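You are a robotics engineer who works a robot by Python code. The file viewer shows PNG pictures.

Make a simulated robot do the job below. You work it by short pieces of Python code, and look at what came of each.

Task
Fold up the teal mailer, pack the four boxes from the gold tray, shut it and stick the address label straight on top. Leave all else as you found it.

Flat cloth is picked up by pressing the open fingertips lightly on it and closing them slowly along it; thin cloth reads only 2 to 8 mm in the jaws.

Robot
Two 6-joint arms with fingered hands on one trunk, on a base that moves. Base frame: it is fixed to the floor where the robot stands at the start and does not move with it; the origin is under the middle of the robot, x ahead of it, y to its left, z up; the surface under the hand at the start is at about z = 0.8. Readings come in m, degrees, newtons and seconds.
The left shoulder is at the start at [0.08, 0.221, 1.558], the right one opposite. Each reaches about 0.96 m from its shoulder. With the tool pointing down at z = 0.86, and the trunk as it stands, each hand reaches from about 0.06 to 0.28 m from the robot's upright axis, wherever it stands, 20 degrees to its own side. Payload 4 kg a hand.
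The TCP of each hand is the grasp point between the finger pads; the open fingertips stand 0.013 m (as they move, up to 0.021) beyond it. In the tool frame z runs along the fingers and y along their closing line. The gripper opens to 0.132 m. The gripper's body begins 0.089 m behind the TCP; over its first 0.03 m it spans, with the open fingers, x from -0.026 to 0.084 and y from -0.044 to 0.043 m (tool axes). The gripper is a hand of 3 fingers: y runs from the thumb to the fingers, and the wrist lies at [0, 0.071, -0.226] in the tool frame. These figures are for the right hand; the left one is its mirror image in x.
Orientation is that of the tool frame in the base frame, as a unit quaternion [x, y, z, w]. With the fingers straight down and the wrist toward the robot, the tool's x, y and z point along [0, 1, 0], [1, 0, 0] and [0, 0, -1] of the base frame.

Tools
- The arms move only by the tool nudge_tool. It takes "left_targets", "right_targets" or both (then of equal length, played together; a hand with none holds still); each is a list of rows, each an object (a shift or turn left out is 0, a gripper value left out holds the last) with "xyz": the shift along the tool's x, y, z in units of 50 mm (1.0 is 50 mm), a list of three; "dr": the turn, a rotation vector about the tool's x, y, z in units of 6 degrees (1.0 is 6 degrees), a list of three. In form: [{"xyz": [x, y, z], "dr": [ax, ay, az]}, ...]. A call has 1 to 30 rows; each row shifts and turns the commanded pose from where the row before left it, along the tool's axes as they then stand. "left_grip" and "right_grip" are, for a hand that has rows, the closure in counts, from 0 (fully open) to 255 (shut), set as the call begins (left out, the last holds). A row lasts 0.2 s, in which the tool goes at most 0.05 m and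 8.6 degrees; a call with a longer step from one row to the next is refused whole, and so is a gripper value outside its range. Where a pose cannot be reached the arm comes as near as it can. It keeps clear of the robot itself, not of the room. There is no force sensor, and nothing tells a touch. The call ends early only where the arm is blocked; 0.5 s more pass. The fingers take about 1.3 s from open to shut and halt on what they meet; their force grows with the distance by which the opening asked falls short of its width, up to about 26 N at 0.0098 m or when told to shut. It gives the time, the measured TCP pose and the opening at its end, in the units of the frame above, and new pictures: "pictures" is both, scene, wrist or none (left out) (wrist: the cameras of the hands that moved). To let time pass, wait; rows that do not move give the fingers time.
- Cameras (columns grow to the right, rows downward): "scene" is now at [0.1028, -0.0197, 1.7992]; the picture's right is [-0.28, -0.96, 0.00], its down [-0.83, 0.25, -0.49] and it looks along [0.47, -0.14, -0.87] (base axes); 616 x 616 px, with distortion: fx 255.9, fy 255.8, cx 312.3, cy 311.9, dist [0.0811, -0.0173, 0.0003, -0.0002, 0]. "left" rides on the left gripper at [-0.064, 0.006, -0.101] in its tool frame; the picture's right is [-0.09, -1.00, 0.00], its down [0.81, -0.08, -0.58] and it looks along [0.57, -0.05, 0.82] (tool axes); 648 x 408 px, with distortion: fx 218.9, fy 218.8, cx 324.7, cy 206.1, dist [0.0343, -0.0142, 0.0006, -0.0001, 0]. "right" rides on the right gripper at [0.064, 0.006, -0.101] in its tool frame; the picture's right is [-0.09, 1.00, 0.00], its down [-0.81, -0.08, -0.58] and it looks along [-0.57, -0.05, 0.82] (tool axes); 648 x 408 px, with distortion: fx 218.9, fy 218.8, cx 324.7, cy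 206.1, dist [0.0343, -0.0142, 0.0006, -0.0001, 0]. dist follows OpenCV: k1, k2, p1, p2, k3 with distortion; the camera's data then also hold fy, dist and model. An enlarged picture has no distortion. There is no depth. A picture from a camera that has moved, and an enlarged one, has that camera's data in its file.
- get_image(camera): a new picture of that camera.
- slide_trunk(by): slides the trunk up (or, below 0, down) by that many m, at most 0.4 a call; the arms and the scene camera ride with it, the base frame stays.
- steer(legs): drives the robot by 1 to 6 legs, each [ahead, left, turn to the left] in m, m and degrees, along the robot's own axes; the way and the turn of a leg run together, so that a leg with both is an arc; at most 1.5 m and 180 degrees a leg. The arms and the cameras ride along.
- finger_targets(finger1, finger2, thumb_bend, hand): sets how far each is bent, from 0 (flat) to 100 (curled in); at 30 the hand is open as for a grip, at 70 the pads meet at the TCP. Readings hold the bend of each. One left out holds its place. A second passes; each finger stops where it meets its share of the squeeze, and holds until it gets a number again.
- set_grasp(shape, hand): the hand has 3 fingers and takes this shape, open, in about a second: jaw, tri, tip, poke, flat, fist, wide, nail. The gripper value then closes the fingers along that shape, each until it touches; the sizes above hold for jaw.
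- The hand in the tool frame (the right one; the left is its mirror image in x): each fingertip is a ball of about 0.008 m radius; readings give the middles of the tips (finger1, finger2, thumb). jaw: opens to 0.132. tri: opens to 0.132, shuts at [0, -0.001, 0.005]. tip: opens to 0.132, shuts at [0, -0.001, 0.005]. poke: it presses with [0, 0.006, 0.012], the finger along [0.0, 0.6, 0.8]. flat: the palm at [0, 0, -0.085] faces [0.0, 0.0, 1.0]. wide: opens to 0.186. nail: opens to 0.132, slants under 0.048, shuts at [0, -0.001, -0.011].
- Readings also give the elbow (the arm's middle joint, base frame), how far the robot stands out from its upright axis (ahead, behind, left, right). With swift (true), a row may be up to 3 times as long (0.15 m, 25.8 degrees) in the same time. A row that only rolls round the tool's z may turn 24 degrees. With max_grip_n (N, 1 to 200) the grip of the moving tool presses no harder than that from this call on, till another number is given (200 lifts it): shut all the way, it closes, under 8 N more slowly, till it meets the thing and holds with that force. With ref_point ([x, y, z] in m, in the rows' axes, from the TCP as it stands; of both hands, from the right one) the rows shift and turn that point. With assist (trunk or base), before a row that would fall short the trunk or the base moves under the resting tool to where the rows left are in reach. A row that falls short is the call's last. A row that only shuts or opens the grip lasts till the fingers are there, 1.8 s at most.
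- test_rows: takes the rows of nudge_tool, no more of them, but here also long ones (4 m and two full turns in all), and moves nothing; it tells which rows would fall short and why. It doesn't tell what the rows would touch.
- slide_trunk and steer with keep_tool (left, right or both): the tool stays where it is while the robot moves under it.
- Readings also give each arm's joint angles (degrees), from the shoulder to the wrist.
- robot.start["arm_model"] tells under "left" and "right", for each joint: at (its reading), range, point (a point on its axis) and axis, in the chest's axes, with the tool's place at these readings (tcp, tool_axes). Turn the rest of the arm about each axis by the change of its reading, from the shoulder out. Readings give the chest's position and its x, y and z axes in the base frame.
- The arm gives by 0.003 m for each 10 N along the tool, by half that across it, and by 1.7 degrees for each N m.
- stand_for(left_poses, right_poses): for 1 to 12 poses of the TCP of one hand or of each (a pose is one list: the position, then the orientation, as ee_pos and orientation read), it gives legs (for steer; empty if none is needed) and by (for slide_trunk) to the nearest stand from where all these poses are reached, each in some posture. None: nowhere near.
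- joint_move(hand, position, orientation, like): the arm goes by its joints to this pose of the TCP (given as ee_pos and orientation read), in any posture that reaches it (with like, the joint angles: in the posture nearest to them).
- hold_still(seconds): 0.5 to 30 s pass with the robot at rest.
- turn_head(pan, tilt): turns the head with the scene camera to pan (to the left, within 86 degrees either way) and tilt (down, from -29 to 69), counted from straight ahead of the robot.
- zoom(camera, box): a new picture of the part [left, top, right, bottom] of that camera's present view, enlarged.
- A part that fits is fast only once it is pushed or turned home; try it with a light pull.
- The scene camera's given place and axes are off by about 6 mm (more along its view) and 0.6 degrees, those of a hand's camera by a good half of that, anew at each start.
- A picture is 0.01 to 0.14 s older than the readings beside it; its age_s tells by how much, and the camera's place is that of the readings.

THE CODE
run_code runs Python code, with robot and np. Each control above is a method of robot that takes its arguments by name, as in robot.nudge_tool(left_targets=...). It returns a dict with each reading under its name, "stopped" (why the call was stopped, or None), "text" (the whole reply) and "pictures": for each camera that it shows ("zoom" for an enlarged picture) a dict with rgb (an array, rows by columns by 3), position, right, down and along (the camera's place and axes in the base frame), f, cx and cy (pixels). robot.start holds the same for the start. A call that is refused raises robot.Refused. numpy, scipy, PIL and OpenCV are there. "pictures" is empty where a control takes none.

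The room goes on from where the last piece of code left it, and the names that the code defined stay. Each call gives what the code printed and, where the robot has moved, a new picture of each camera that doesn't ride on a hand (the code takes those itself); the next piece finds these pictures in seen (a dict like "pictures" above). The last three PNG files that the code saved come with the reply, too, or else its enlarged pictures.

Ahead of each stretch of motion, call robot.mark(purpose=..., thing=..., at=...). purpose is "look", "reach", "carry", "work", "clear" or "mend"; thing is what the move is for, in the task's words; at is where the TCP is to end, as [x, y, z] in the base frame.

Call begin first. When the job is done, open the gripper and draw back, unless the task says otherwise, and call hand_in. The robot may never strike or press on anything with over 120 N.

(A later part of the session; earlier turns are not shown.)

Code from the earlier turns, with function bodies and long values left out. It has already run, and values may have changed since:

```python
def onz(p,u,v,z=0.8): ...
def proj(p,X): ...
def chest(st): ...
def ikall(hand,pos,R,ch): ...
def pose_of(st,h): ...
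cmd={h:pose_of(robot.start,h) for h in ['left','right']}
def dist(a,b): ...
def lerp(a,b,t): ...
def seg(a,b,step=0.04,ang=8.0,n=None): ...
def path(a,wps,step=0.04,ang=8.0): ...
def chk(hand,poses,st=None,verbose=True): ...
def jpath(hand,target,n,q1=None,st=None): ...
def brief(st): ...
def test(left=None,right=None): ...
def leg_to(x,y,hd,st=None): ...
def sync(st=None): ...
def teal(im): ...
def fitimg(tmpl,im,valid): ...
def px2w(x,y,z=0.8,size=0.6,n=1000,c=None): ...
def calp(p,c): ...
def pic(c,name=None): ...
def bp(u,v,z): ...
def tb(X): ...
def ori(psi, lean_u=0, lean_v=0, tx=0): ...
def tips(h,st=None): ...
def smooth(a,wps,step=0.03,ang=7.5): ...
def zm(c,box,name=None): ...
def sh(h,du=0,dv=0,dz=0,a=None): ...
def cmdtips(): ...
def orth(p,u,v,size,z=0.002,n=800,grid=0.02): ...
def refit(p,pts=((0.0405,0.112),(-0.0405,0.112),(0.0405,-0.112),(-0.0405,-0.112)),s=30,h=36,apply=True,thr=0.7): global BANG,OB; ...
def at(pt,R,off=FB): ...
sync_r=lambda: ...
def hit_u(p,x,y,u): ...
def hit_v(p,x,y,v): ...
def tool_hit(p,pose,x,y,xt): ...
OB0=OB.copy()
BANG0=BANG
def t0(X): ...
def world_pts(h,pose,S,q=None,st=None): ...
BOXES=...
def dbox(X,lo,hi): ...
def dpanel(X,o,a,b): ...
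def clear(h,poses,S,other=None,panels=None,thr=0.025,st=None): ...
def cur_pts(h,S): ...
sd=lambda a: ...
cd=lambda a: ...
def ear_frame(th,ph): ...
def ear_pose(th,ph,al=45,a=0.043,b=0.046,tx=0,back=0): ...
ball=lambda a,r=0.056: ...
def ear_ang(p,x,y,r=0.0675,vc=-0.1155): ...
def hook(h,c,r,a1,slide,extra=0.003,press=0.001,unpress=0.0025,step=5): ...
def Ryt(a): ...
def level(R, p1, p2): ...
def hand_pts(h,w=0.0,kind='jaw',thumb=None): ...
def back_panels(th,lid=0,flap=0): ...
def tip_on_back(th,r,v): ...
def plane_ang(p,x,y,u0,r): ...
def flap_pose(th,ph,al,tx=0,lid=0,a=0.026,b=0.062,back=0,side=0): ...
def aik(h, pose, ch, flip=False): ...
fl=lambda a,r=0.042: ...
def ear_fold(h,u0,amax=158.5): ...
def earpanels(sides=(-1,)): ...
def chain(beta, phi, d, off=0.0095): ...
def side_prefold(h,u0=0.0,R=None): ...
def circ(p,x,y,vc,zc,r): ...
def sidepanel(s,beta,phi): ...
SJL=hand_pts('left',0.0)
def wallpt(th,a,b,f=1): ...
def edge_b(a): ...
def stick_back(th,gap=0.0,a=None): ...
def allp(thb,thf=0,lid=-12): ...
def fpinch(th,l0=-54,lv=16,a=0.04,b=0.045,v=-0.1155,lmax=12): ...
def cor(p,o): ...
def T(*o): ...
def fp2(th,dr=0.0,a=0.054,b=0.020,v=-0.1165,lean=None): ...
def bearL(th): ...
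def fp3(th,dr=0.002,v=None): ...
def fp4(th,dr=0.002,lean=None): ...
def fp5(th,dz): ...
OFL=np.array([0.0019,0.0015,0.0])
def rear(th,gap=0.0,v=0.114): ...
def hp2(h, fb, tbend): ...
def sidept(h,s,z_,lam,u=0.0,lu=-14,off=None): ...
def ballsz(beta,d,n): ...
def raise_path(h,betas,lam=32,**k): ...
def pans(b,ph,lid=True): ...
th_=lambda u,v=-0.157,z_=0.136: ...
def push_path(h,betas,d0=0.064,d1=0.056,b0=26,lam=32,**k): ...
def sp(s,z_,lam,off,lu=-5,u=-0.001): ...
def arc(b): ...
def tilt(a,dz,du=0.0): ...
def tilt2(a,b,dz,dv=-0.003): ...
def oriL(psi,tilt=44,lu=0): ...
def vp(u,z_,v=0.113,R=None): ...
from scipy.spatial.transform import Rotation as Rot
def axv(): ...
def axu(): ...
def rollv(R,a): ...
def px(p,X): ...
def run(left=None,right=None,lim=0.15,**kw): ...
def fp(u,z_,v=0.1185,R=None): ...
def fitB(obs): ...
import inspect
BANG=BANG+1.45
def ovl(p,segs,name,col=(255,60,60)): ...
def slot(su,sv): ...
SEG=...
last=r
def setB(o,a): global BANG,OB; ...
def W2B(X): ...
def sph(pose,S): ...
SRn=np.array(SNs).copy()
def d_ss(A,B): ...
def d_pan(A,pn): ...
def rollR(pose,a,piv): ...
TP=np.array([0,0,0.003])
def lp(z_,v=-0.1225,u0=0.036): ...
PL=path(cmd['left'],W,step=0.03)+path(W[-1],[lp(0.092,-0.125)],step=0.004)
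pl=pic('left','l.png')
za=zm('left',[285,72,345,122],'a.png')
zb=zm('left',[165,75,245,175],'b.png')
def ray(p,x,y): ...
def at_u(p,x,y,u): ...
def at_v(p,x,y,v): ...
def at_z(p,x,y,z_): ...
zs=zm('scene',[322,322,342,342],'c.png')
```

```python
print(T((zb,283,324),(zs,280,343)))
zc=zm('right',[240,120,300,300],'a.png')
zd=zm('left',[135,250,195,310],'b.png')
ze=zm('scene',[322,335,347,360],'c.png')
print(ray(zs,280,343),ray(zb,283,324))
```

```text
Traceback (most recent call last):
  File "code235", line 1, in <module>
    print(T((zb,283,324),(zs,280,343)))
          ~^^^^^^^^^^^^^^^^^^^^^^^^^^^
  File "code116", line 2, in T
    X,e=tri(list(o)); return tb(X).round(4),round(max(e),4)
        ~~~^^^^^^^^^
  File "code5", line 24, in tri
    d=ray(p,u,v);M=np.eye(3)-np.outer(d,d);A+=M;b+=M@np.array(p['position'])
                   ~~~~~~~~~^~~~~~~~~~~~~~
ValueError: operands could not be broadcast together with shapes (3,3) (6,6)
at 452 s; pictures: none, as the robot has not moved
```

```python
import cv2
def ray(p,x,y):
    fy=p.get('fy',p['f'])
    if p.get('dist') is not None and np.any(p['dist']):
        K=np.array([[p['f'],0,p['cx']],[0,fy,p['cy']],[0,0,1.]])
        a,b=cv2.undistortPoints(np.array([[[float(x),float(y)]]]),K,np.array(p['dist'],float)).ravel()
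    else: a,b=(x-p['cx'])/p['f'],(y-p['cy'])/fy
    d=np.array(p['along'])+np.array(p['right'])*a+np.array(p['down'])*b
    return d/np.linalg.norm(d)
def rayB(p,x,y):
    o=tb(np.array(p['position'])); return o,tb(np.array(p['position'])+ray(p,x,y))-o
def at_u(p,x,y,u):
    o,d=rayB(p,x,y); return o+d*(u-o[0])/d[0]
def at_v(p,x,y,v):
    o,d=rayB(p,x,y); return o+d*(v-o[1])/d[1]
def at_z(p,x,y,z_):
    o,d=rayB(p,x,y); return o+d*(z_-o[2])/d[2]
X=bp(0.03,-0.05,0.01); q=np.ravel(proj(pl,X)); print(q,np.round(at_z(pl,q[0],q[1],0.01),4),np.round(tb(np.ravel(onz(pl,q[0],q[1],0.81))),4))
print(T((zb,283,324),(zs,280,343)))
zc=zm('right',[240,120,300,300],'a.png')
zd=zm('left',[135,250,195,310],'b.png')
ze=zm('scene',[322,335,347,360],'c.png')
```

```text
[102.62   146.2174] [ 0.03 -0.05  0.01] [ 0.03 -0.05  0.01]
(array([ 0.0296, -0.0896,  0.0107]), 0.0008)
at 455 s; pictures: a.png, b.png, c.png
```

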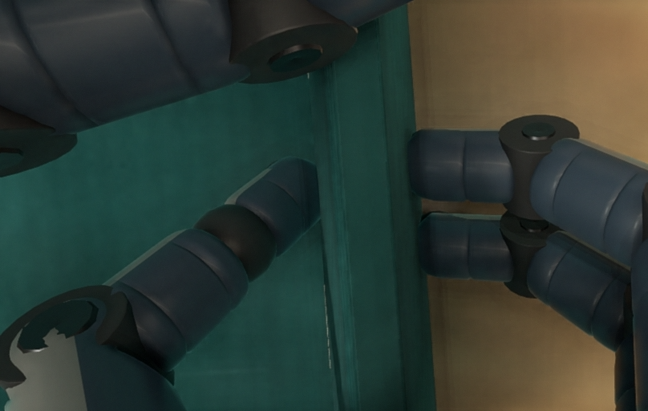

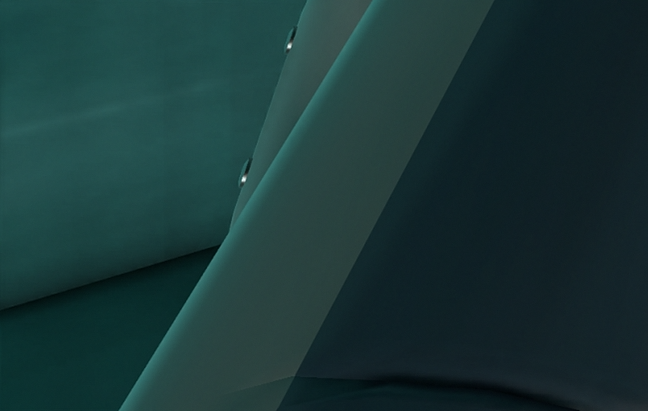

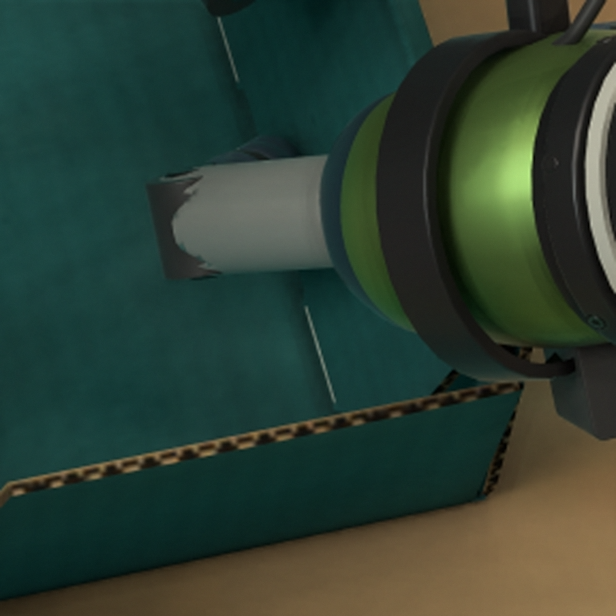

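```python
def spine_look(tag=''):
    global za,zb,pl
    q=np.ravel(proj(pic('left'),bp(0.077,-0.1145,0.077))); x,y=int(q[0]),int(q[1])
    za=zm('left',[x-30,y-25,x+30,y+25],'a.png')
    q=np.ravel(proj(pic('left'),bp(0.05,-0.105,0.003))); x,y=int(q[0]),int(q[1])
    zb=zm('left',[x-40,y-50,x+40,y+50],'b.png')
    print('L',[np.round(t,4) for t in tips('left')],last['left_fingertips']); print('R',[np.round(t,4) for t in tips('right')],last['right_fingertips'])
robot.mark(purpose='work',thing='teal mailer right wall top (press down)',at=list(map(float,lp(0.078)[0])))
r=run(left=path(cmd['left'],[lp(0.081,-0.124)],step=0.003))
spine_look()
```

```text
left [0.7016 0.0099 0.8883] err [0.1 1.  5.2] 0.8deg w 0.0003 bend [74.0, 75.0, 70.0] q [-17.4, 9.9, 0.0, 78.8, 84.3, -42.6, 92.8]
right [0.6618 0.0111 0.8241] err [-2.1 -3.3  2.6] 0.5deg w 0.0246 bend [78.0, 78.0, 48.0] q [-3.8, 0.3, 0.0, 93.2, 45.0, -73.4, 62.1]
t 456.4 stopped None
L [array([ 0.0496, -0.1187,  0.0885]), array([ 0.0273, -0.1266,  0.0892]), array([ 0.0374, -0.1218,  0.0872])] [[-0.0122, -0.0024, 0.0023], [0.0114, -0.0036, 0.0022], [0.0003, -0.001, 0.0026]]
R [array([ 0.0014, -0.1237,  0.0395]), array([-0.0186, -0.1236,  0.0249]), array([-0.0027, -0.0875,  0.0231])] [[0.0119, 0.0003, -0.0105], [-0.0128, -0.0005, -0.0096], [0.0004, -0.0366, -0.0003]]
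at 457 s; pictures: scene, a.png, b.png
```

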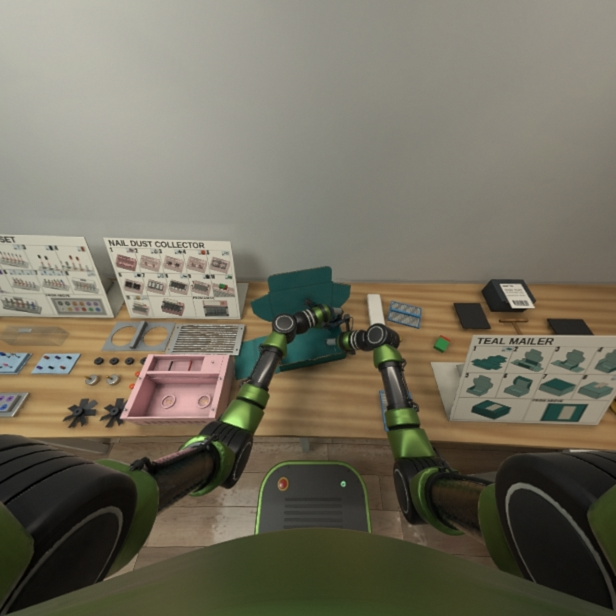

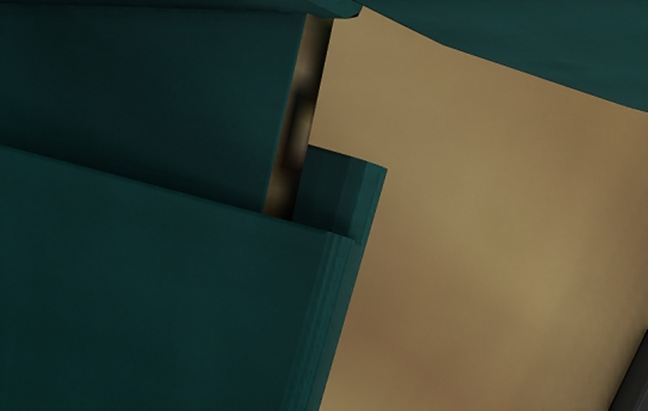

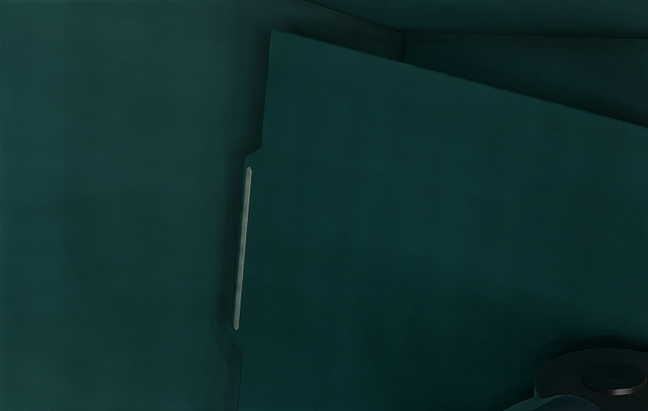

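```python
r=run(left=path(cmd['left'],[lp(0.0755,-0.1205)],step=0.002))
spine_look()
```

```text
left [0.7015 0.0104 0.8868] err [-0.6 -2.   9.2] 0.9deg w 0.0003 bend [75.0, 76.0, 71.0] q [-17.1, 9.9, 0.0, 78.3, 85.2, -42.9, 91.8]
right [0.6625 0.0101 0.8251] err [-1.4 -4.3  3.6] 0.5deg w 0.0245 bend [78.0, 78.0, 48.0] q [-3.8, 0.3, 0.0, 93.1, 45.0, -73.3, 62.1]
t 459.9 stopped None
L [array([ 0.049 , -0.1185,  0.0885]), array([ 0.0275, -0.1272,  0.0895]), array([ 0.0381, -0.1207,  0.0863])] [[-0.0118, -0.0035, 0.0013], [0.0113, -0.0057, 0.0018], [-0.0007, -0.0012, 0.0019]]
R [array([ 0.0022, -0.1246,  0.0405]), array([-0.0177, -0.1245,  0.0259]), array([-0.0019, -0.0884,  0.0241])] [[0.0119, 0.0003, -0.0105], [-0.0128, -0.0005, -0.0096], [0.0004, -0.0366, -0.0003]]
at 460 s; pictures: scene, a.png, b.png
```

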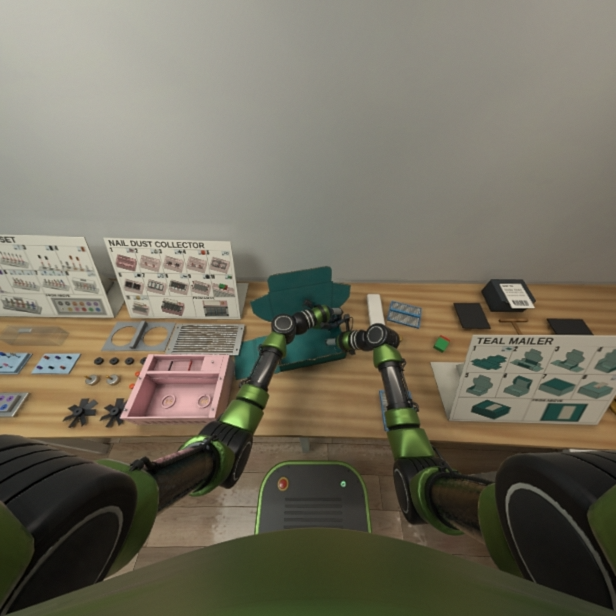

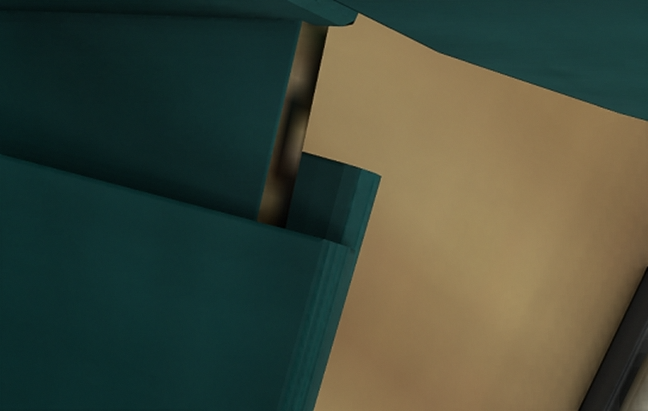

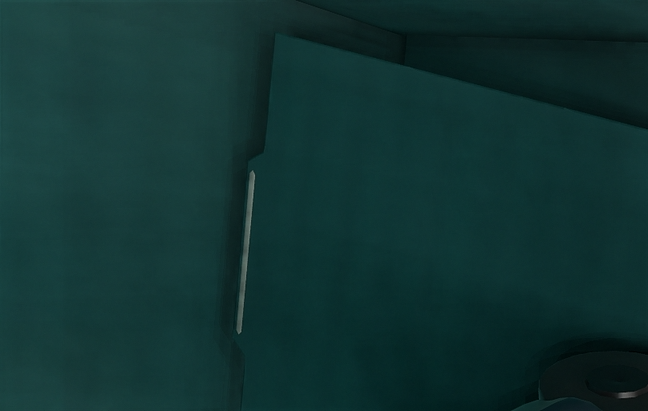

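```python
r=run(left=path(cmd['left'],[lp(0.086,-0.122)],step=0.004))
am=robot.start['arm_model']['left']
print(am.keys() if isinstance(am,dict) else type(am))
print(str(am)[:1800])
```

```text
left [0.7026 0.0114 0.8886] err [0.8 0.5 0.5] 0.7deg w 0.0003 bend [74.0, 75.0, 70.0] q [-17.2, 9.7, 0.0, 79.2, 84.0, -42.9, 93.1]
right [0.6626 0.01   0.825 ] err [-1.3 -4.4  3.5] 0.5deg w 0.0245 bend [78.0, 78.0, 48.0] q [-3.8, 0.2, 0.0, 93.4, 45.0, -73.5, 62.1]
t 463.2 stopped None
dict_keys(['at', 'range', 'point', 'axis', 'slides', 'tcp', 'tool_axes'])
{'at': [-0.01, 38.77, 0.0, 37.22, -0.02, -115.85, -0.02], 'range': [[-107.0, 107.0], [-66.0, 124.0], [0.0, 0.0], [2.0, 147.0], [-164.0, 164.0], [-115.0, 115.0], [-172.0, 172.0]], 'point': [[0.074, 0.2208, 0.104], [0.0744, 0.2208, 0.0004], [0.1452, 0.2208, -0.087], [0.3398, 0.2208, -0.2672], [0.437, 0.2208, -0.3302], [0.6629, 0.2208, -0.3857], [0.6182, 0.2208, -0.4396]], 'axis': [[-0.0036, 0.0, 1.0], [-0.0001, -1.0, 0.0], [0.0, 0.0, 0.0], [-0.0001, -1.0, 0.0], [-0.9711, 0.0001, 0.2385], [-0.0002, -1.0, -0.0003], [0.6381, -0.0003, 0.77]], 'slides': [False, False, False, False, False, False, False], 'tcp': [0.5936, 0.2208, -0.6117], 'tool_axes': [[0.0004, 1.0, 0.0001], [1.0, -0.0004, 0.0061], [0.0061, 0.0001, -1.0]]}
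at 463 s; pictures: scene
```

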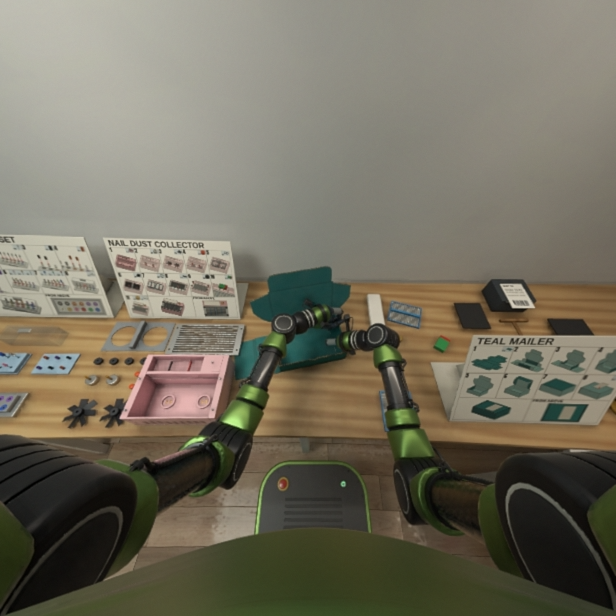

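```python
ch=chest(last)
RB=lambda: Rot.from_euler('z',BANG,degrees=True).as_matrix()
def sideR(pitch,yaw=0,sg=1,roll=0):
    z_=np.array([0,-np.cos(np.radians(pitch)),-np.sin(np.radians(pitch))]); y_=np.array([sg,0,0.]); x_=np.cross(y_,z_)
    M=np.c_[x_,y_,z_]
    return RB()@Rot.from_euler('z',yaw,degrees=True).as_matrix()@M@Rot.from_euler('z',roll,degrees=True).as_matrix()
for sg in (1,-1):
  for pitch in (20,35,50,65):
    for yaw in (0,15):
        R=sideR(pitch,yaw,sg); p=bp(0,0.10,0.045)
        try:
            s=ikall('left',p,R,ch)
        except Exception as e: s=str(e)
        print(sg,pitch,yaw,[np.round(x).astype(int).tolist() if isinstance(x,np.ndarray) else x for x in s] if not isinstance(s,str) else s)
```

```text
1 20 0 []
1 20 15 [[15, 11, 0, 65, 66, -113, -10], [15, 11, 0, 65, -114, 113, 170]]
1 35 0 []
1 35 15 [[12, 9, 0, 76, 58, -114, 5]]
1 50 0 []
1 50 15 []
1 65 0 []
1 65 15 []
-1 20 0 [[14, -3, 0, 81, -100, 49, -16], [14, -3, 0, 81, 80, -49, 164]]
-1 20 15 [[10, -11, 0, 89, -100, 30, -11], [10, -11, 0, 89, 80, -30, 169]]
-1 35 0 [[10, -5, 0, 92, -124, 46, -1]]
-1 35 15 [[5, -12, 0, 98, 40, -31, -160], [5, -12, 0, 98, -140, 31, 20]]
-1 50 0 [[3, -5, 0, 99, 31, -48, -167], [3, -5, 0, 99, -149, 48, 13]]
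-1 50 15 [[-2, -10, 0, 104, 10, -41, -140]]
-1 65 0 [[-5, -3, 0, 103, 8, -54, -156]]
-1 65 15 [[-9, -5, 0, 105, -9, -54, -132]]
at 463 s; pictures: none, as the robot has not moved
```

```python
np.set_printoptions(linewidth=150,suppress=True)
for b in (10,20,30):
    S=np.array(hp2('left',b,b)); print(b,S.shape); print(np.round(S[:9,1:],3).tolist()); print(np.round(S[18:28,1:],3).tolist())
print(ch)
print(BOXES)
```

```text
10 (36, 4)
[[0.074, 0.005, 0.008], [0.07, -0.007, 0.009], [0.066, -0.019, 0.01], [0.066, -0.019, 0.01], [0.061, -0.036, 0.011], [0.056, -0.053, 0.012], [0.056, -0.053, 0.012], [0.042, -0.074, 0.012], [0.027, -0.095, 0.013]]
[[-0.094, -0.008, 0.008], [-0.086, -0.021, 0.009], [-0.079, -0.033, 0.01], [-0.071, -0.045, 0.011], [-0.063, -0.057, 0.012], [-0.063, -0.057, 0.012], [-0.053, -0.067, 0.012], [-0.042, -0.076, 0.012], [-0.032, -0.086, 0.013], [-0.022, -0.095, 0.013]]
20 (36, 4)
[[0.074, 0.005, 0.008], [0.07, -0.007, 0.009], [0.066, -0.019, 0.01], [0.066, -0.019, 0.01], [0.061, -0.036, 0.011], [0.056, -0.053, 0.012], [0.056, -0.053, 0.012], [0.042, -0.074, 0.012], [0.027, -0.095, 0.013]]
[[-0.085, -0.002, 0.008], [-0.078, -0.015, 0.009], [-0.072, -0.028, 0.01], [-0.066, -0.041, 0.011], [-0.06, -0.054, 0.012], [-0.06, -0.054, 0.012], [-0.05, -0.064, 0.012], [-0.041, -0.074, 0.012], [-0.032, -0.085, 0.013], [-0.022, -0.095, 0.013]]
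30 (36, 4)
[[0.074, 0.005, 0.008], [0.07, -0.007, 0.009], [0.066, -0.019, 0.01], [0.066, -0.019, 0.01], [0.061, -0.036, 0.011], [0.056, -0.053, 0.012], [0.056, -0.053, 0.012], [0.042, -0.074, 0.012], [0.027, -0.095, 0.013]]
[[-0.075, 0.004, 0.008], [-0.07, -0.01, 0.009], [-0.066, -0.023, 0.01], [-0.062, -0.037, 0.011], [-0.057, -0.05, 0.012], [-0.057, -0.05, 0.012], [-0.048, -0.061, 0.012], [-0.04, -0.073, 0.012], [-0.031, -0.084, 0.013], [-0.022, -0.095, 0.013]]
(array([0.169 , 0.3149, 1.4058]), array([[ 0.9327,  0.3608,  0.0008],
       [-0.3608,  0.9327, -0.0008],
       [-0.001 ,  0.0004,  1.    ]]))
{'pink': ([-0.22, 0.272, 0], [-0.01, 0.55, 0.095]), 'white': ([0.122, -0.275, 0], [0.29, -0.215, 0.025]), 'filter': ([-0.23, -0.31, 0], [-0.105, -0.218, 0.012]), 'knob': ([0.07, -0.333, 0], [0.1, -0.303, 0.02]), 'wall': ([0.385, -2, -1], [1, 2, 2]), 'bench': ([-0.245, -1.5, -0.04], [0.385, 1.5, 0.0]), 'grille': ([0.01, 0.272, 0], [0.15, 0.5, 0.01]), 'disp': ([0.13, -0.78, 0], [0.3, -0.62, 0.1])}
at 463 s; pictures: none, as the robot has not moved
```

```python
def earpan(sgn,dl,flare=7,s=1):
    # sgn +1 back, -1 front ; returns list of panels (rectangles) approximating wall's ear
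    a=np.radians(dl); up=np.array([sgn*np.sin(a),0,np.cos(a)]); inw=np.array([-sgn*np.cos(a),0,np.sin(a)])
    f=np.radians(flare); e=inw*np.cos(f)+np.array([0,s,0])*np.sin(f); o=np.array([sgn*0.0765,s*0.115,0.00125])
    return [(o,up*0.0685,e*0.048),(o,up*0.061,e*0.060),(o,up*0.0545,e*0.072)]
def wallpan(sgn,dl):
    a=np.radians(dl); up=np.array([sgn*np.sin(a),0,np.cos(a)]); return (np.array([sgn*0.0765,-0.115,0.00125]),up*0.0735,np.array([0,0.23,0]))
def dp(A,pn):
    o,e1,e2=pn; P=A[:,:3]-o
    a=np.clip(P@e1/(e1@e1),0,1); b=np.clip(P@e2/(e2@e2),0,1)
    return np.linalg.norm(P-a[:,None]*e1-b[:,None]*e2,axis=1)-A[:,3]-0.00125
R0B=Rot.from_euler('z',BANG0,degrees=True).as_matrix()
def dbox(Wp,rad,bx):
    Q=(Wp-OB0)@R0B; lo,hi=np.array(bx[0]),np.array(bx[1]); return (np.linalg.norm(Q-np.clip(Q,lo,hi),axis=1)-rad).min()
res=[]; rng=np.random.default_rng(0); RBm=RB()
Hs={(fb,t):np.array(hp2('left',fb,t)) for fb in (30,40,50) for t in (20,25,30,35,40,45,50,55,60)}
bp8=back_panels(83,-5,0); bp0=back_panels(90,-5,0)
for it in range(6000):
    pitch=rng.uniform(10,70); yaw=rng.uniform(0,50); roll=rng.uniform(-45,45); fb=rng.choice([30,40,50]); sg=1
    R=sideR(pitch,yaw,sg,roll); Rb=RBm.T@R
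    S=Hs[(fb,25)]
    k=1 if (Rb@S[1,:3])[2]<(Rb@S[10,:3])[2] else 10
    ld=Rb@(S[k-1,:3]-S[k+1,:3]); inc=np.degrees(np.arctan2(-ld[2],-ld[1]))
    if not(-10<inc<32): continue
    p=np.array([0.024,0.1225,0.079])-Rb@S[k,:3]
    A=np.c_[p+S[:,:3]@Rb.T,S[:,3]]
    if A[18,0]>-0.1: continue
    # closed thumb
    p0=p+np.array([-0.009,0,-0.008]); ok=None
    for t in (30,35,40,45,50,55,60):
        S2=Hs[(fb,t)]; A2=np.c_[p0+S2[:,:3]@Rb.T,S2[:,3]]
        d=dp(A2[18:28],wallpan(-1,0))
        if d.min()<0.001: ok=(t,int(d.argmin()),A2[18].copy()); break
    if ok is None or ok[1]>1 or not(0.03<ok[2][2]<0.064 and ok[2][1]<0.103): continue
    m=np.ones(36,bool); m[k-1:k+2]=False
    cl=min(min(dp(A[m],q).min() for q in earpan(1,7.5)),min(dp(A,q).min() for q in earpan(-1,8)+[wallpan(-1,8),wallpan(1,7.5),bp8['lid'],bp8['flapL']]))
    m2=m.copy(); m2[18:21]=False
    cl=min(cl,min(dp(A2[m2],q).min() for q in earpan(1,0)+earpan(-1,0)+[wallpan(-1,0),wallpan(1,0),bp0['lid'],bp0['flapL']]),(A2[:,2]-A2[:,3]).min()-0.003)
    Wp=np.array([bp(*x) for x in A2[:,:3]]); cl=min(cl,dbox(Wp,A2[:,3],BOXES['pink']))
    if cl<0.003: continue
    s=[q for q in ikall('left',bp(*p0),R,ch) if q[5]<0]
    if not s: continue
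    res.append((round(cl,4),round(s[0][5]),round(inc),round(pitch),round(yaw),round(roll),int(fb),k,ok[0],np.round(ok[2],3).tolist(),np.round(s[0]).astype(int).tolist()))
print(len(res))
for x in sorted(res,key=lambda x:-(min(x[0],0.009)*1000+min(x[1]+115,10)*0.7-abs(x[2]-10)*0.2))[:15]: print(x)
```

```text
24
(np.float64(0.0076), -101, 22, 25, 28, 26, 30, 10, 50, [-0.082, 0.077, 0.032, 0.008], [11, -7, 0, 93, 53, -101, -14])
(np.float64(0.0076), -99, 23, 24, 30, 24, 30, 10, 50, [-0.08, 0.073, 0.034, 0.008], [10, -7, 0, 94, 55, -99, -12])
(np.float64(0.0077), -100, 24, 24, 29, 21, 30, 10, 50, [-0.081, 0.071, 0.04, 0.008], [11, -7, 0, 93, 57, -100, -10])
(np.float64(0.0076), -96, 24, 24, 32, 24, 30, 10, 45, [-0.085, 0.064, 0.032, 0.008], [9, -8, 0, 95, 56, -96, -9])
(np.float64(0.0076), -97, 24, 23, 32, 21, 30, 10, 45, [-0.086, 0.063, 0.038, 0.008], [10, -8, 0, 94, 59, -97, -9])
(np.float64(0.008), -105, 27, 27, 26, 19, 30, 10, 50, [-0.085, 0.076, 0.043, 0.008], [11, -5, 0, 93, 56, -105, -7])
(np.float64(0.0079), -102, 27, 28, 28, 27, 30, 10, 50, [-0.082, 0.08, 0.031, 0.008], [10, -6, 0, 95, 51, -102, -11])
(np.float64(0.0079), -103, 27, 24, 27, 12, 30, 10, 50, [-0.083, 0.066, 0.055, 0.008], [11, -6, 0, 92, 62, -103, -3])
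(np.float64(0.0079), -98, 28, 27, 32, 24, 30, 10, 45, [-0.087, 0.068, 0.032, 0.008], [9, -8, 0, 96, 53, -98, -7])
(np.float64(0.0077), -93, 27, 24, 35, 18, 30, 10, 45, [-0.082, 0.054, 0.043, 0.008], [9, -9, 0, 95, 60, -93, -3])
(np.float64(0.0077), -106, 24, 26, 23, 21, 30, 10, 50, [-0.086, 0.081, 0.039, 0.008], [12, -4, 0, 92, 54, -106, -12])
(np.float64(0.0082), -105, 31, 28, 26, 13, 30, 10, 50, [-0.084, 0.07, 0.054, 0.008], [10, -5, 0, 94, 59, -105, 0])
(np.float64(0.0063), -97, 23, 21, 32, 14, 30, 10, 45, [-0.085, 0.056, 0.05, 0.008], [11, -8, 0, 92, 64, -97, -6])
(np.float64(0.0082), -106, 30, 29, 25, 18, 30, 10, 50, [-0.086, 0.076, 0.045, 0.008], [10, -5, 0, 94, 55, -106, -4])
(np.float64(0.0083), -109, 31, 29, 23, 12, 30, 10, 55, [-0.079, 0.077, 0.057, 0.008], [11, -4, 0, 93, 59, -109, 0])
at 463 s; pictures: none, as the robot has not moved
```

```python
S30=Hs[(30,30)]
def sq(R,u,v,z_):  # place finger2's distal link middle
    return cor(at((u,v,z_),R,S30[10,:3]),OFL)
def obst(A,skip=()):
    m=np.ones(len(A),bool); m[list(skip)]=False
    o={'bear':min(dp(A[m],q).min() for q in earpan(1,7.5)),'fear':min(dp(A,q).min() for q in earpan(-1,8)),'fw':dp(A,wallpan(-1,8)).min(),'bw':dp(A,wallpan(1,7.5)).min(),'lid':dp(A,bp8['lid']).min(),'flapL':dp(A,bp8['flapL']).min(),'floor':(A[:,2]-A[:,3]).min()-0.003,
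       'pink':dbox(np.array([bp(*x) for x in A[:,:3]]),A[:,3],BOXES['pink'])}
    return {k:round(float(x),3) for k,x in o.items()}
for pitch,yaw,roll in [(24,28,20),(20,28,18),(17,28,16),(17,25,18),(14,28,14)]:
    R=sideR(pitch,yaw,1,roll); Rb=RBm.T@R; ld=Rb@(S30[9,:3]-S30[11,:3])
    P=at((0.015,0.1225,0.071),R,S30[10,:3]); A=sph(P,S30)
    print(pitch,yaw,roll,'inc',round(np.degrees(np.arctan2(-ld[2],-ld[1]))),np.round(ld/np.linalg.norm(ld),2),obst(A,(9,10,11)),[np.round(q).astype(int).tolist() for q in ikall('left',P[0],R,ch)][:1])
    print('    thumb',[np.round(sph(P,Hs[(30,t)])[18,:3],3).tolist() for t in (30,45,50,55)])
```

```text
24 28 20 inc 24 [ 0.68 -0.67 -0.3 ] {'bear': 0.003, 'fear': 0.012, 'fw': 0.017, 'bw': 0.052, 'lid': 0.053, 'flapL': 0.06, 'floor': 0.02, 'pink': 0.017} [[11, -6, 0, 93, 58, -101, -10]]
    thumb [[-0.112, 0.061, 0.031], [-0.089, 0.069, 0.039], [-0.082, 0.071, 0.041], [-0.075, 0.074, 0.044]]
20 28 18 inc 19 [ 0.69 -0.69 -0.24] {'bear': 0.003, 'fear': 0.012, 'fw': 0.017, 'bw': 0.052, 'lid': 0.053, 'flapL': 0.06, 'floor': 0.025, 'pink': 0.004} [[12, -6, 0, 90, 61, -100, -12]]
    thumb [[-0.111, 0.057, 0.036], [-0.089, 0.065, 0.043], [-0.081, 0.068, 0.045], [-0.074, 0.071, 0.047]]
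17 28 16 inc 16 [ 0.69 -0.69 -0.2 ] {'bear': 0.003, 'fear': 0.012, 'fw': 0.017, 'bw': 0.052, 'lid': 0.053, 'flapL': 0.059, 'floor': 0.03, 'pink': -0.007} [[13, -6, 0, 89, 65, -100, -14]]
    thumb [[-0.11, 0.053, 0.041], [-0.088, 0.062, 0.047], [-0.081, 0.065, 0.049], [-0.073, 0.068, 0.051]]
17 25 18 inc 15 [ 0.65 -0.73 -0.19] {'bear': 0.003, 'fear': 0.012, 'fw': 0.019, 'bw': 0.052, 'lid': 0.053, 'flapL': 0.061, 'floor': 0.025, 'pink': -0.007} [[13, -5, 0, 87, 63, -103, -17]]
    thumb [[-0.113, 0.062, 0.036], [-0.091, 0.069, 0.043], [-0.083, 0.072, 0.045], [-0.076, 0.074, 0.048]]
14 28 14 inc 13 [ 0.7  -0.7  -0.16] {'bear': 0.002, 'fear': 0.012, 'fw': 0.016, 'bw': 0.052, 'lid': 0.053, 'flapL': 0.059, 'floor': 0.035, 'pink': -0.018} [[13, -6, 0, 86, 68, -100, -15]]
    thumb [[-0.11, 0.051, 0.046], [-0.088, 0.06, 0.051], [-0.08, 0.063, 0.053], [-0.073, 0.066, 0.055]]
at 463 s; pictures: none, as the robot has not moved
```

```python
RQ=sideR(24,28,1,20)
SO=np.array(hp2('left',30,12))
mid=lambda A,B,t:lerp(A,B,t)
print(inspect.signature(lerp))
Wa=[lp(0.112,-0.118),cor(at((0.015,-0.03,0.135),oriL(100,45),TP),OFL),cor(at((-0.04,0.03,0.16),oriL(80,48),TP),OFL)]
PLa=path(cmd['left'],Wa,step=0.04)
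Wb=[sq(RQ,0.02,0.135,0.15),sq(RQ,0.040,0.120,0.105),sq(RQ,0.0432,0.1175,0.090)]
PLb=path(Wa[-1],Wb[:2],step=0.03)+path(Wb[1],Wb[2:],step=0.008)
B_=sph(cmd['right'],SRn)
for P in PLa: A=sph(P,SJL); o=obst(A); print('a',np.round(tb(P[0]),3),d_ss(A,B_)[0],min(o.items(),key=lambda x:x[1]))
for P in PLb: A=sph(P,SO); o=obst(A); print('b',np.round(tb(P[0]),3),d_ss(A,B_)[0],sorted(o.items(),key=lambda x:x[1])[:2])
chk('left',PLa+PLb)
P=sq(RQ,0.033,0.1166,0.0774)
for t in (12,25,30,35,40): A=sph(P,np.array(hp2('left',30,t))); d=dp(A[18:28],wallpan(-1,0)); print(t,np.round(A[18,:3],3),np.round(d,3))
```

```text
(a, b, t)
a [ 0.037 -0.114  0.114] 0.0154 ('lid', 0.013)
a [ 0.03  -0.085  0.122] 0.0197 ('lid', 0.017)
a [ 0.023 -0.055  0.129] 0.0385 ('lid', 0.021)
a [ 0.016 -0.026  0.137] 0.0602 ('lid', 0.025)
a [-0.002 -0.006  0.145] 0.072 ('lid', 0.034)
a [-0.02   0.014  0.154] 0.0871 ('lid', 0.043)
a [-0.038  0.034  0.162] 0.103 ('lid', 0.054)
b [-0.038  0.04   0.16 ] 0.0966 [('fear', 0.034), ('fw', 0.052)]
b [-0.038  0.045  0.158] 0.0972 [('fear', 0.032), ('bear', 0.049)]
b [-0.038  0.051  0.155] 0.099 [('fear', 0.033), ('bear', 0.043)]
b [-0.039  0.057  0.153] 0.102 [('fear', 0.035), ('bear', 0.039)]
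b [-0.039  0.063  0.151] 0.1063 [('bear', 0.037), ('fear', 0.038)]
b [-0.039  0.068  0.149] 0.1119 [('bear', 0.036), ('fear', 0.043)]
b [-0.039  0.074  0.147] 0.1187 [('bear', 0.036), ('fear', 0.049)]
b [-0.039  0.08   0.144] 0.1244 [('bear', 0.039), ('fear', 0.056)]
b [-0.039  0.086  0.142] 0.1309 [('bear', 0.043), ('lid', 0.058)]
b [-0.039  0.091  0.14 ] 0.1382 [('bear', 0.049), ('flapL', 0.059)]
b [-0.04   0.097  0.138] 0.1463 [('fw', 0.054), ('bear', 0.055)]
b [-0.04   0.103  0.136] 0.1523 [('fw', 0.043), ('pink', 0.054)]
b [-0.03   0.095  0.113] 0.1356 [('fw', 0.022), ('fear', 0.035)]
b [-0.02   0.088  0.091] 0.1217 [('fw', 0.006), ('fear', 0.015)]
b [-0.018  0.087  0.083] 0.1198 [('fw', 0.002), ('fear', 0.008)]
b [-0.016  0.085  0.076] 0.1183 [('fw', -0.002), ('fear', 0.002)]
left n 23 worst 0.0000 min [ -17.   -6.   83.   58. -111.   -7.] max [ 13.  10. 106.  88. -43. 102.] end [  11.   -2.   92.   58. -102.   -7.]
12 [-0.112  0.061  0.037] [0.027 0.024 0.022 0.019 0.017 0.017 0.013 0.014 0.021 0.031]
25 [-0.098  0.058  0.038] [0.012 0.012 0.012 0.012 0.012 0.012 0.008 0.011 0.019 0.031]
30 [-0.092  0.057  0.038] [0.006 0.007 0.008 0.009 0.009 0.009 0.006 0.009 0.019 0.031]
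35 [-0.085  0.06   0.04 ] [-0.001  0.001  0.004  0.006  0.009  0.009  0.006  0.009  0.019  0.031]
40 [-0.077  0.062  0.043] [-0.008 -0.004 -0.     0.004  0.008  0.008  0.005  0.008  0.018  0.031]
at 463 s; pictures: none, as the robot has not moved
```

```python
for pitch,yaw,roll in [(24,31,20),(24,34,20),(24,34,17),(23,37,17),(26,34,20)]:
    R=sideR(pitch,yaw,1,roll); Rb=RBm.T@R; ld=Rb@(S30[9,:3]-S30[11,:3]); ld/=np.linalg.norm(ld)
    n=np.cross([0.998,0,-0.058],ld); n/=-np.linalg.norm(n)
    P=at((0.042,0.1166,0.0824),R,S30[10,:3]); A=sph(P,SO)
    P2=at((0.032,0.1166,0.0774),R,S30[10,:3])
    print(pitch,yaw,roll,np.round(ld,2),np.round(n,2),obst(A,(9,10,11,12)),'pink2',obst(sph(P2,SO))['pink'])
    print('    thumb',[(np.round(sph(P2,np.array(hp2('left',30,t)))[18,:3],3).tolist()) for t in (12,30,35,40)])
```

```text
24 31 20 [ 0.71 -0.64 -0.3 ] [ 0.05 -0.37  0.93] {'bear': 0.014, 'fear': -0.001, 'fw': -0.005, 'bw': 0.026, 'lid': 0.026, 'flapL': 0.032, 'floor': 0.031, 'pink': 0.029} pink2 0.024
    thumb [[-0.112, 0.051, 0.037], [-0.091, 0.049, 0.038], [-0.084, 0.052, 0.04], [-0.077, 0.055, 0.043]]
24 34 20 [ 0.74 -0.6  -0.3 ] [ 0.05 -0.39  0.92] {'bear': 0.014, 'fear': 0.002, 'fw': -0.005, 'bw': 0.026, 'lid': 0.025, 'flapL': 0.031, 'floor': 0.031, 'pink': 0.029} pink2 0.024
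    thumb [[-0.108, 0.044, 0.037], [-0.088, 0.043, 0.038], [-0.081, 0.046, 0.04], [-0.073, 0.049, 0.043]]
24 34 17 [ 0.74 -0.59 -0.31] [ 0.05 -0.41  0.91] {'bear': 0.014, 'fear': 0.008, 'fw': -0.002, 'bw': 0.026, 'lid': 0.025, 'flapL': 0.031, 'floor': 0.039, 'pink': 0.029} pink2 0.024
    thumb [[-0.108, 0.04, 0.045], [-0.087, 0.039, 0.045], [-0.08, 0.043, 0.047], [-0.073, 0.046, 0.049]]
23 37 17 [ 0.78 -0.56 -0.29] [ 0.05 -0.41  0.91] {'bear': 0.014, 'fear': 0.009, 'fw': -0.004, 'bw': 0.025, 'lid': 0.025, 'flapL': 0.03, 'floor': 0.038, 'pink': 0.026} pink2 0.021
    thumb [[-0.104, 0.032, 0.044], [-0.083, 0.032, 0.045], [-0.076, 0.036, 0.047], [-0.069, 0.04, 0.049]]
26 34 20 [ 0.74 -0.59 -0.33] [ 0.05 -0.43  0.9 ] {'bear': 0.015, 'fear': 0.004, 'fw': -0.003, 'bw': 0.026, 'lid': 0.025, 'flapL': 0.032, 'floor': 0.032, 'pink': 0.036} pink2 0.031
    thumb [[-0.109, 0.045, 0.038], [-0.088, 0.044, 0.038], [-0.081, 0.047, 0.04], [-0.074, 0.05, 0.043]]
at 463 s; pictures: none, as the robot has not moved
```

```python
RQ=sideR(24,30,1,15)
Wb=[sq(RQ,0.015,0.135,0.145),sq(RQ,0.028,0.122,0.098),sq(RQ,0.036,0.119,0.091)]
PLb=path(Wa[-1],Wb[:2],step=0.03)+path(Wb[1],Wb[2:],step=0.008)
for P in PLb[-4:]: A=sph(P,SO); o=obst(A); print('b',np.round(tb(P[0]),3),sorted(o.items(),key=lambda x:x[1])[:3])
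worst=min(min(obst(sph(P,SO)).values()) for P in PLb); print(worst)
assert worst>0.002
PR=(cmd['right'][0]+np.array([0,0,0.003]),cmd['right'][1])
robot.mark(purpose='reach',thing='teal mailer front and back walls (to square them)',at=list(map(float,Wb[-1][0])))
r=run(left=PLa,right=[PR]*len(PLa),right_grip=255,max_grip_n=5,lim=0.25)
r=robot.finger_targets(finger1=30,finger2=30,thumb_bend=12,hand='left'); last=r
print(last['left_fingertips'],last['left_bend']); print('R',[np.round(t,4) for t in tips('right')],last['right_fingertips'])
z2=zm('scene',[240,290,360,390]); ovl(z2,SEG,'o.png')
```

```text
b [-0.036  0.092  0.113] [('fw', 0.031), ('bear', 0.033), ('pink', 0.045)]
b [-0.03   0.085  0.089] [('bear', 0.01), ('fw', 0.017), ('fear', 0.026)]
b [-0.026  0.084  0.086] [('bear', 0.008), ('fw', 0.012), ('fear', 0.021)]
b [-0.022  0.082  0.082] [('bear', 0.005), ('fw', 0.008), ('fear', 0.017)]
0.005
left [0.6509 0.1735 0.9603] err [ 0.2  0.9 -1.7] 0.4deg w 0.0003 bend [73.0, 75.0, 71.0] q [4.9, 4.7, 0.0, 95.6, 88.2, -92.7, 99.9]
right [0.6618 0.0106 0.8266] err [-2.1 -3.8  2.1] 0.5deg w 0.0252 bend [77.0, 77.0, 48.0] q [-3.8, 0.1, 0.0, 93.8, 44.8, -73.8, 62.4]
t 465.2 stopped None
[[-0.0121, 0.0007, 0.0031], [0.0116, -0.0023, 0.0016], [0.0003, -0.0001, 0.002]] [73.0, 75.0, 71.0]
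R [array([ 0.0027, -0.1251,  0.041 ]), array([-0.0177, -0.1247,  0.0277]), array([-0.002 , -0.0842,  0.0244])] [[0.0123, 0.0013, -0.009], [-0.012, 0.0002, -0.0094], [0.0004, -0.0403, 0.001]]
at 466 s; pictures: scene, o.png
```

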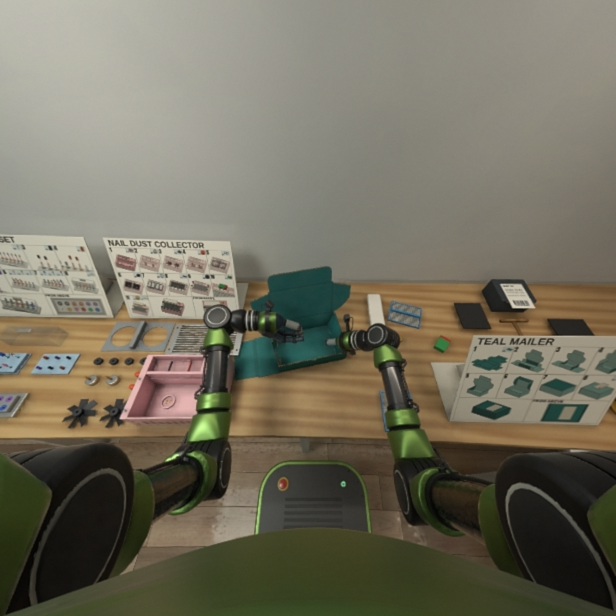

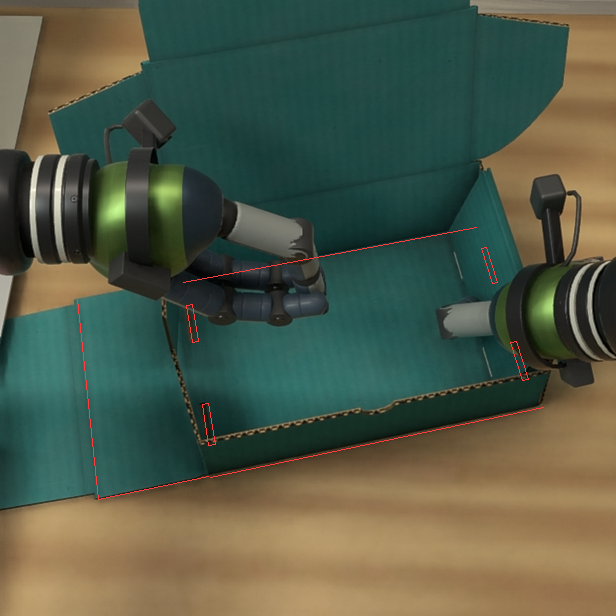

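```python
n=len(path(Wa[-1],Wb[:1],step=0.03)); print(n,len(PLb))
r=run(left=PLb[:n],left_grip=0,max_grip_n=12)
print(last['left_fingertips'],last['left_bend'],last['left_shape'])
r=robot.finger_targets(thumb_bend=12,hand='left'); last=r
print(last['left_fingertips'],last['left_bend']); print('R',[np.round(t,4) for t in tips('right')],last['right_fingertips'])
pl=pic('left','l.png'); z2=zm('scene',[230,290,360,400]); ovl(z2,SEG,'o.png')
```

```text
12 16
left [0.6567 0.2367 0.9359] err [ 1.3 -0.1 -0.2] 0.4deg w 0.132 bend [30.0, 30.0, 24.0] q [13.2, -8.1, 0.0, 106.9, 63.6, -107.7, 5.7]
right [0.6618 0.0107 0.8265] err [-2.1 -3.7  2. ] 0.5deg w 0.0252 bend [77.0, 77.0, 48.0] q [-3.8, 0.1, 0.0, 93.7, 44.8, -73.8, 62.4]
t 469.1 stopped None
[[-0.012, 0.0739, 0.006], [0.0122, 0.0735, 0.0048], [-0.0001, -0.0758, 0.0035]] [30.0, 30.0, 24.0] jaw
[[-0.012, 0.0739, 0.006], [0.0122, 0.0735, 0.0048], [0.0002, -0.0929, -0.0061]] [30.0, 30.0, 2.0]
R [array([ 0.0027, -0.1251,  0.0409]), array([-0.0177, -0.1247,  0.0276]), array([-0.002 , -0.0842,  0.0243])] [[0.0123, 0.0013, -0.009], [-0.012, 0.0002, -0.0094], [0.0004, -0.0403, 0.001]]
at 470 s; pictures: scene, l.png, o.png
```

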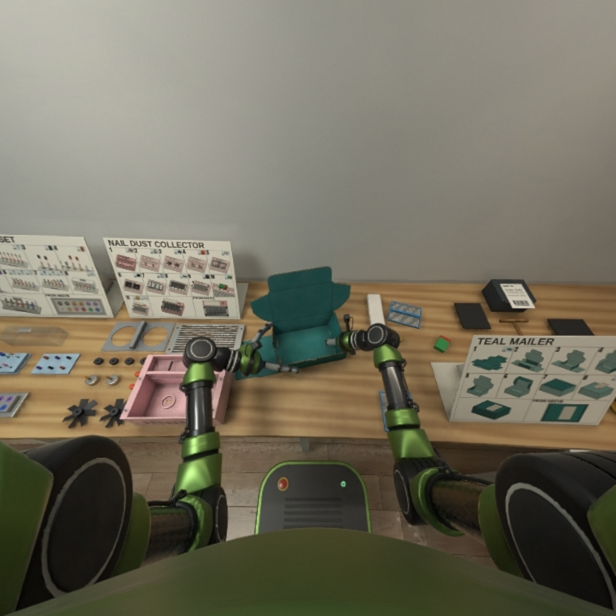

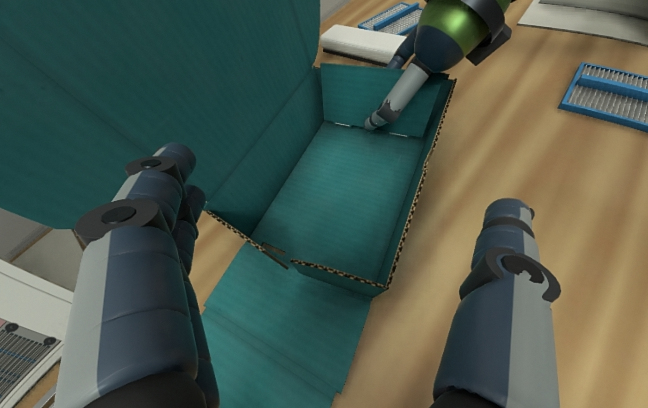

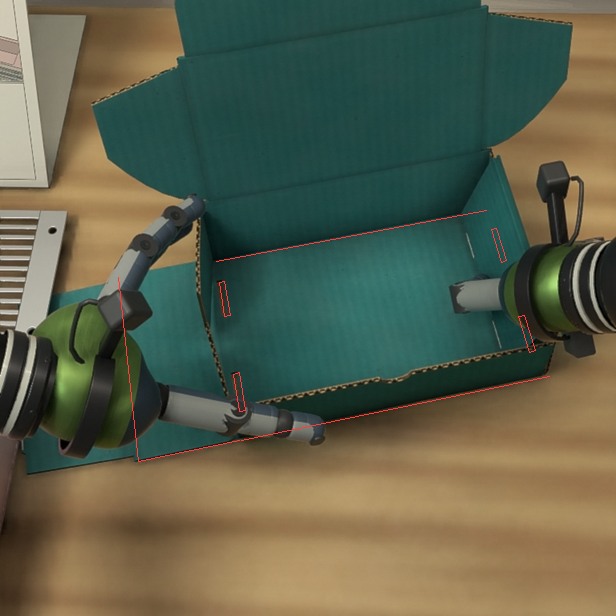

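```python
za=zm('left',[195,190,405,320],'a.png'); zs=zm('scene',[258,322,292,366],'b.png')
print('L',[np.round(t,4) for t in tips('left')])
```

```text
L [array([0.0266, 0.1162, 0.1617]), array([0.0264, 0.1284, 0.1407]), array([-0.1272,  0.0672,  0.116 ])]
at 470 s; pictures: a.png, b.png
```

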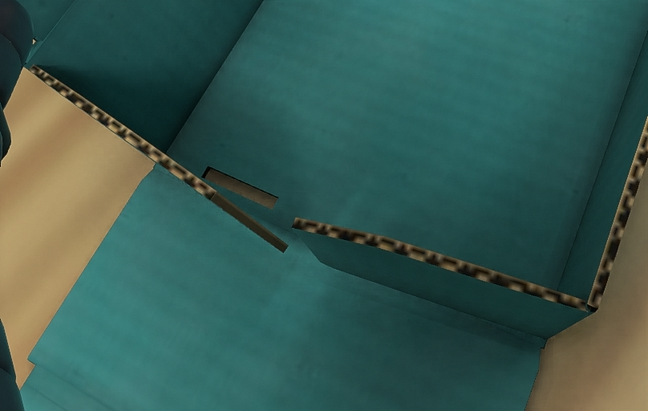

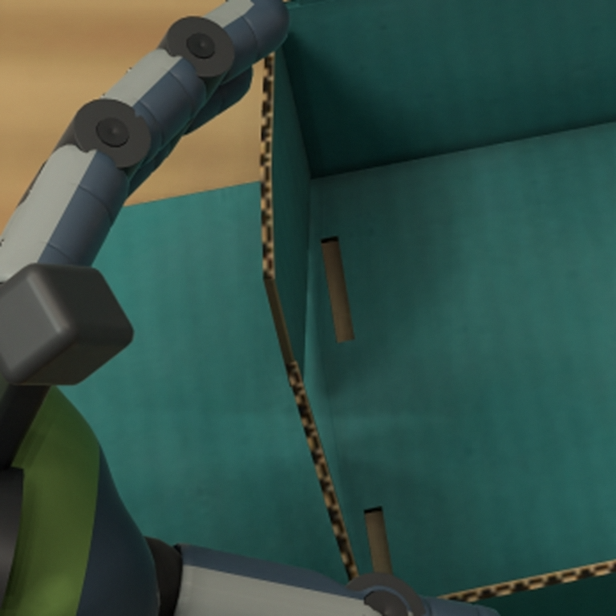

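```python
print('back top end',T((za,214,194),(zs,268,277)))
print('back lower end',T((za,286,249),(zs,290,366)))
print('front top end',T((za,296,222),(zs,293,366)))
print('slot far',T((za,207,171),(zs,330,239)),'slot near',T((za,277,203),(zs,346,341)))
for nm,x,y,z_ in [('back root',33,67,0.0715),('front root',590,303,0.0715),('front bottom tip',322,263,0.012),('front bottom root',545,343,0.003),('side back corner',155,165,0.0025),('side front corner',546,340,0.0025),('spine back',28,360,0.0025)]:
    print(nm,np.round(at_z(za,x,y,z_),4))
print(rayB(za,300,200))
```

```text
back top end (array([0.0079, 0.1274, 0.075 ]), 0.0002)
back lower end (array([-0.002 ,  0.1281,  0.0435]), 0.0017)
front top end (array([-0.0138,  0.1248,  0.0691]), 0.0005)
slot far (array([0.0526, 0.1135, 0.0099]), 0.0) slot near (array([0.0217, 0.1136, 0.0096]), 0.0001)
back root [0.0861 0.1156 0.0715]
front root [-0.0846  0.1146  0.0715]
front bottom tip [-0.004   0.1255  0.012 ]
front bottom root [-0.077   0.1178  0.003 ]
side back corner [0.0782 0.1184 0.0025]
side front corner [-0.077   0.1168  0.0025]
spine back [0.0788 0.1942 0.0025]
(array([-0.0823,  0.1458,  0.2315]), array([ 0.3959, -0.1484, -0.9062]))
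at 470 s; pictures: none, as the robot has not moved
```

```python
W=[sq(RQ,0.030,0.122,0.098),sq(RQ,0.0425,0.1185,0.089)]
PL=path(cmd['left'],W,step=0.02)+path(W[-1],[sq(RQ,0.0425,0.1185,0.0805)],step=0.003)
r=run(left=PL)
print('L',[np.round(t,4) for t in tips('left')],last['left_fingertips'])
pl=pic('left','l.png'); z2=zm('scene',[230,290,360,400]); ovl(z2,SEG,'o.png'); zs=zm('scene',[258,318,298,368],'b.png')
```

```text
left [0.6803 0.2172 0.8723] err [0.2 0.9 0.7] 0.4deg w 0.1558 bend [30.0, 30.0, 13.0] q [10.5, -3.3, 0.0, 91.5, 61.3, -100.4, -2.5]
right [0.6617 0.0107 0.8265] err [-2.2 -3.7  2. ] 0.5deg w 0.0252 bend [77.0, 77.0, 48.0] q [-3.8, 0.1, 0.0, 93.7, 44.8, -73.8, 62.4]
t 471.9 stopped None
L [array([0.0528, 0.1006, 0.0981]), array([0.0527, 0.1128, 0.0771]), array([-0.1047,  0.052 ,  0.0529])] [[-0.012, 0.0739, 0.006], [0.0122, 0.0735, 0.0048], [-0.0001, -0.096, -0.0083]]
at 472 s; pictures: scene, l.png, o.png, b.png
```

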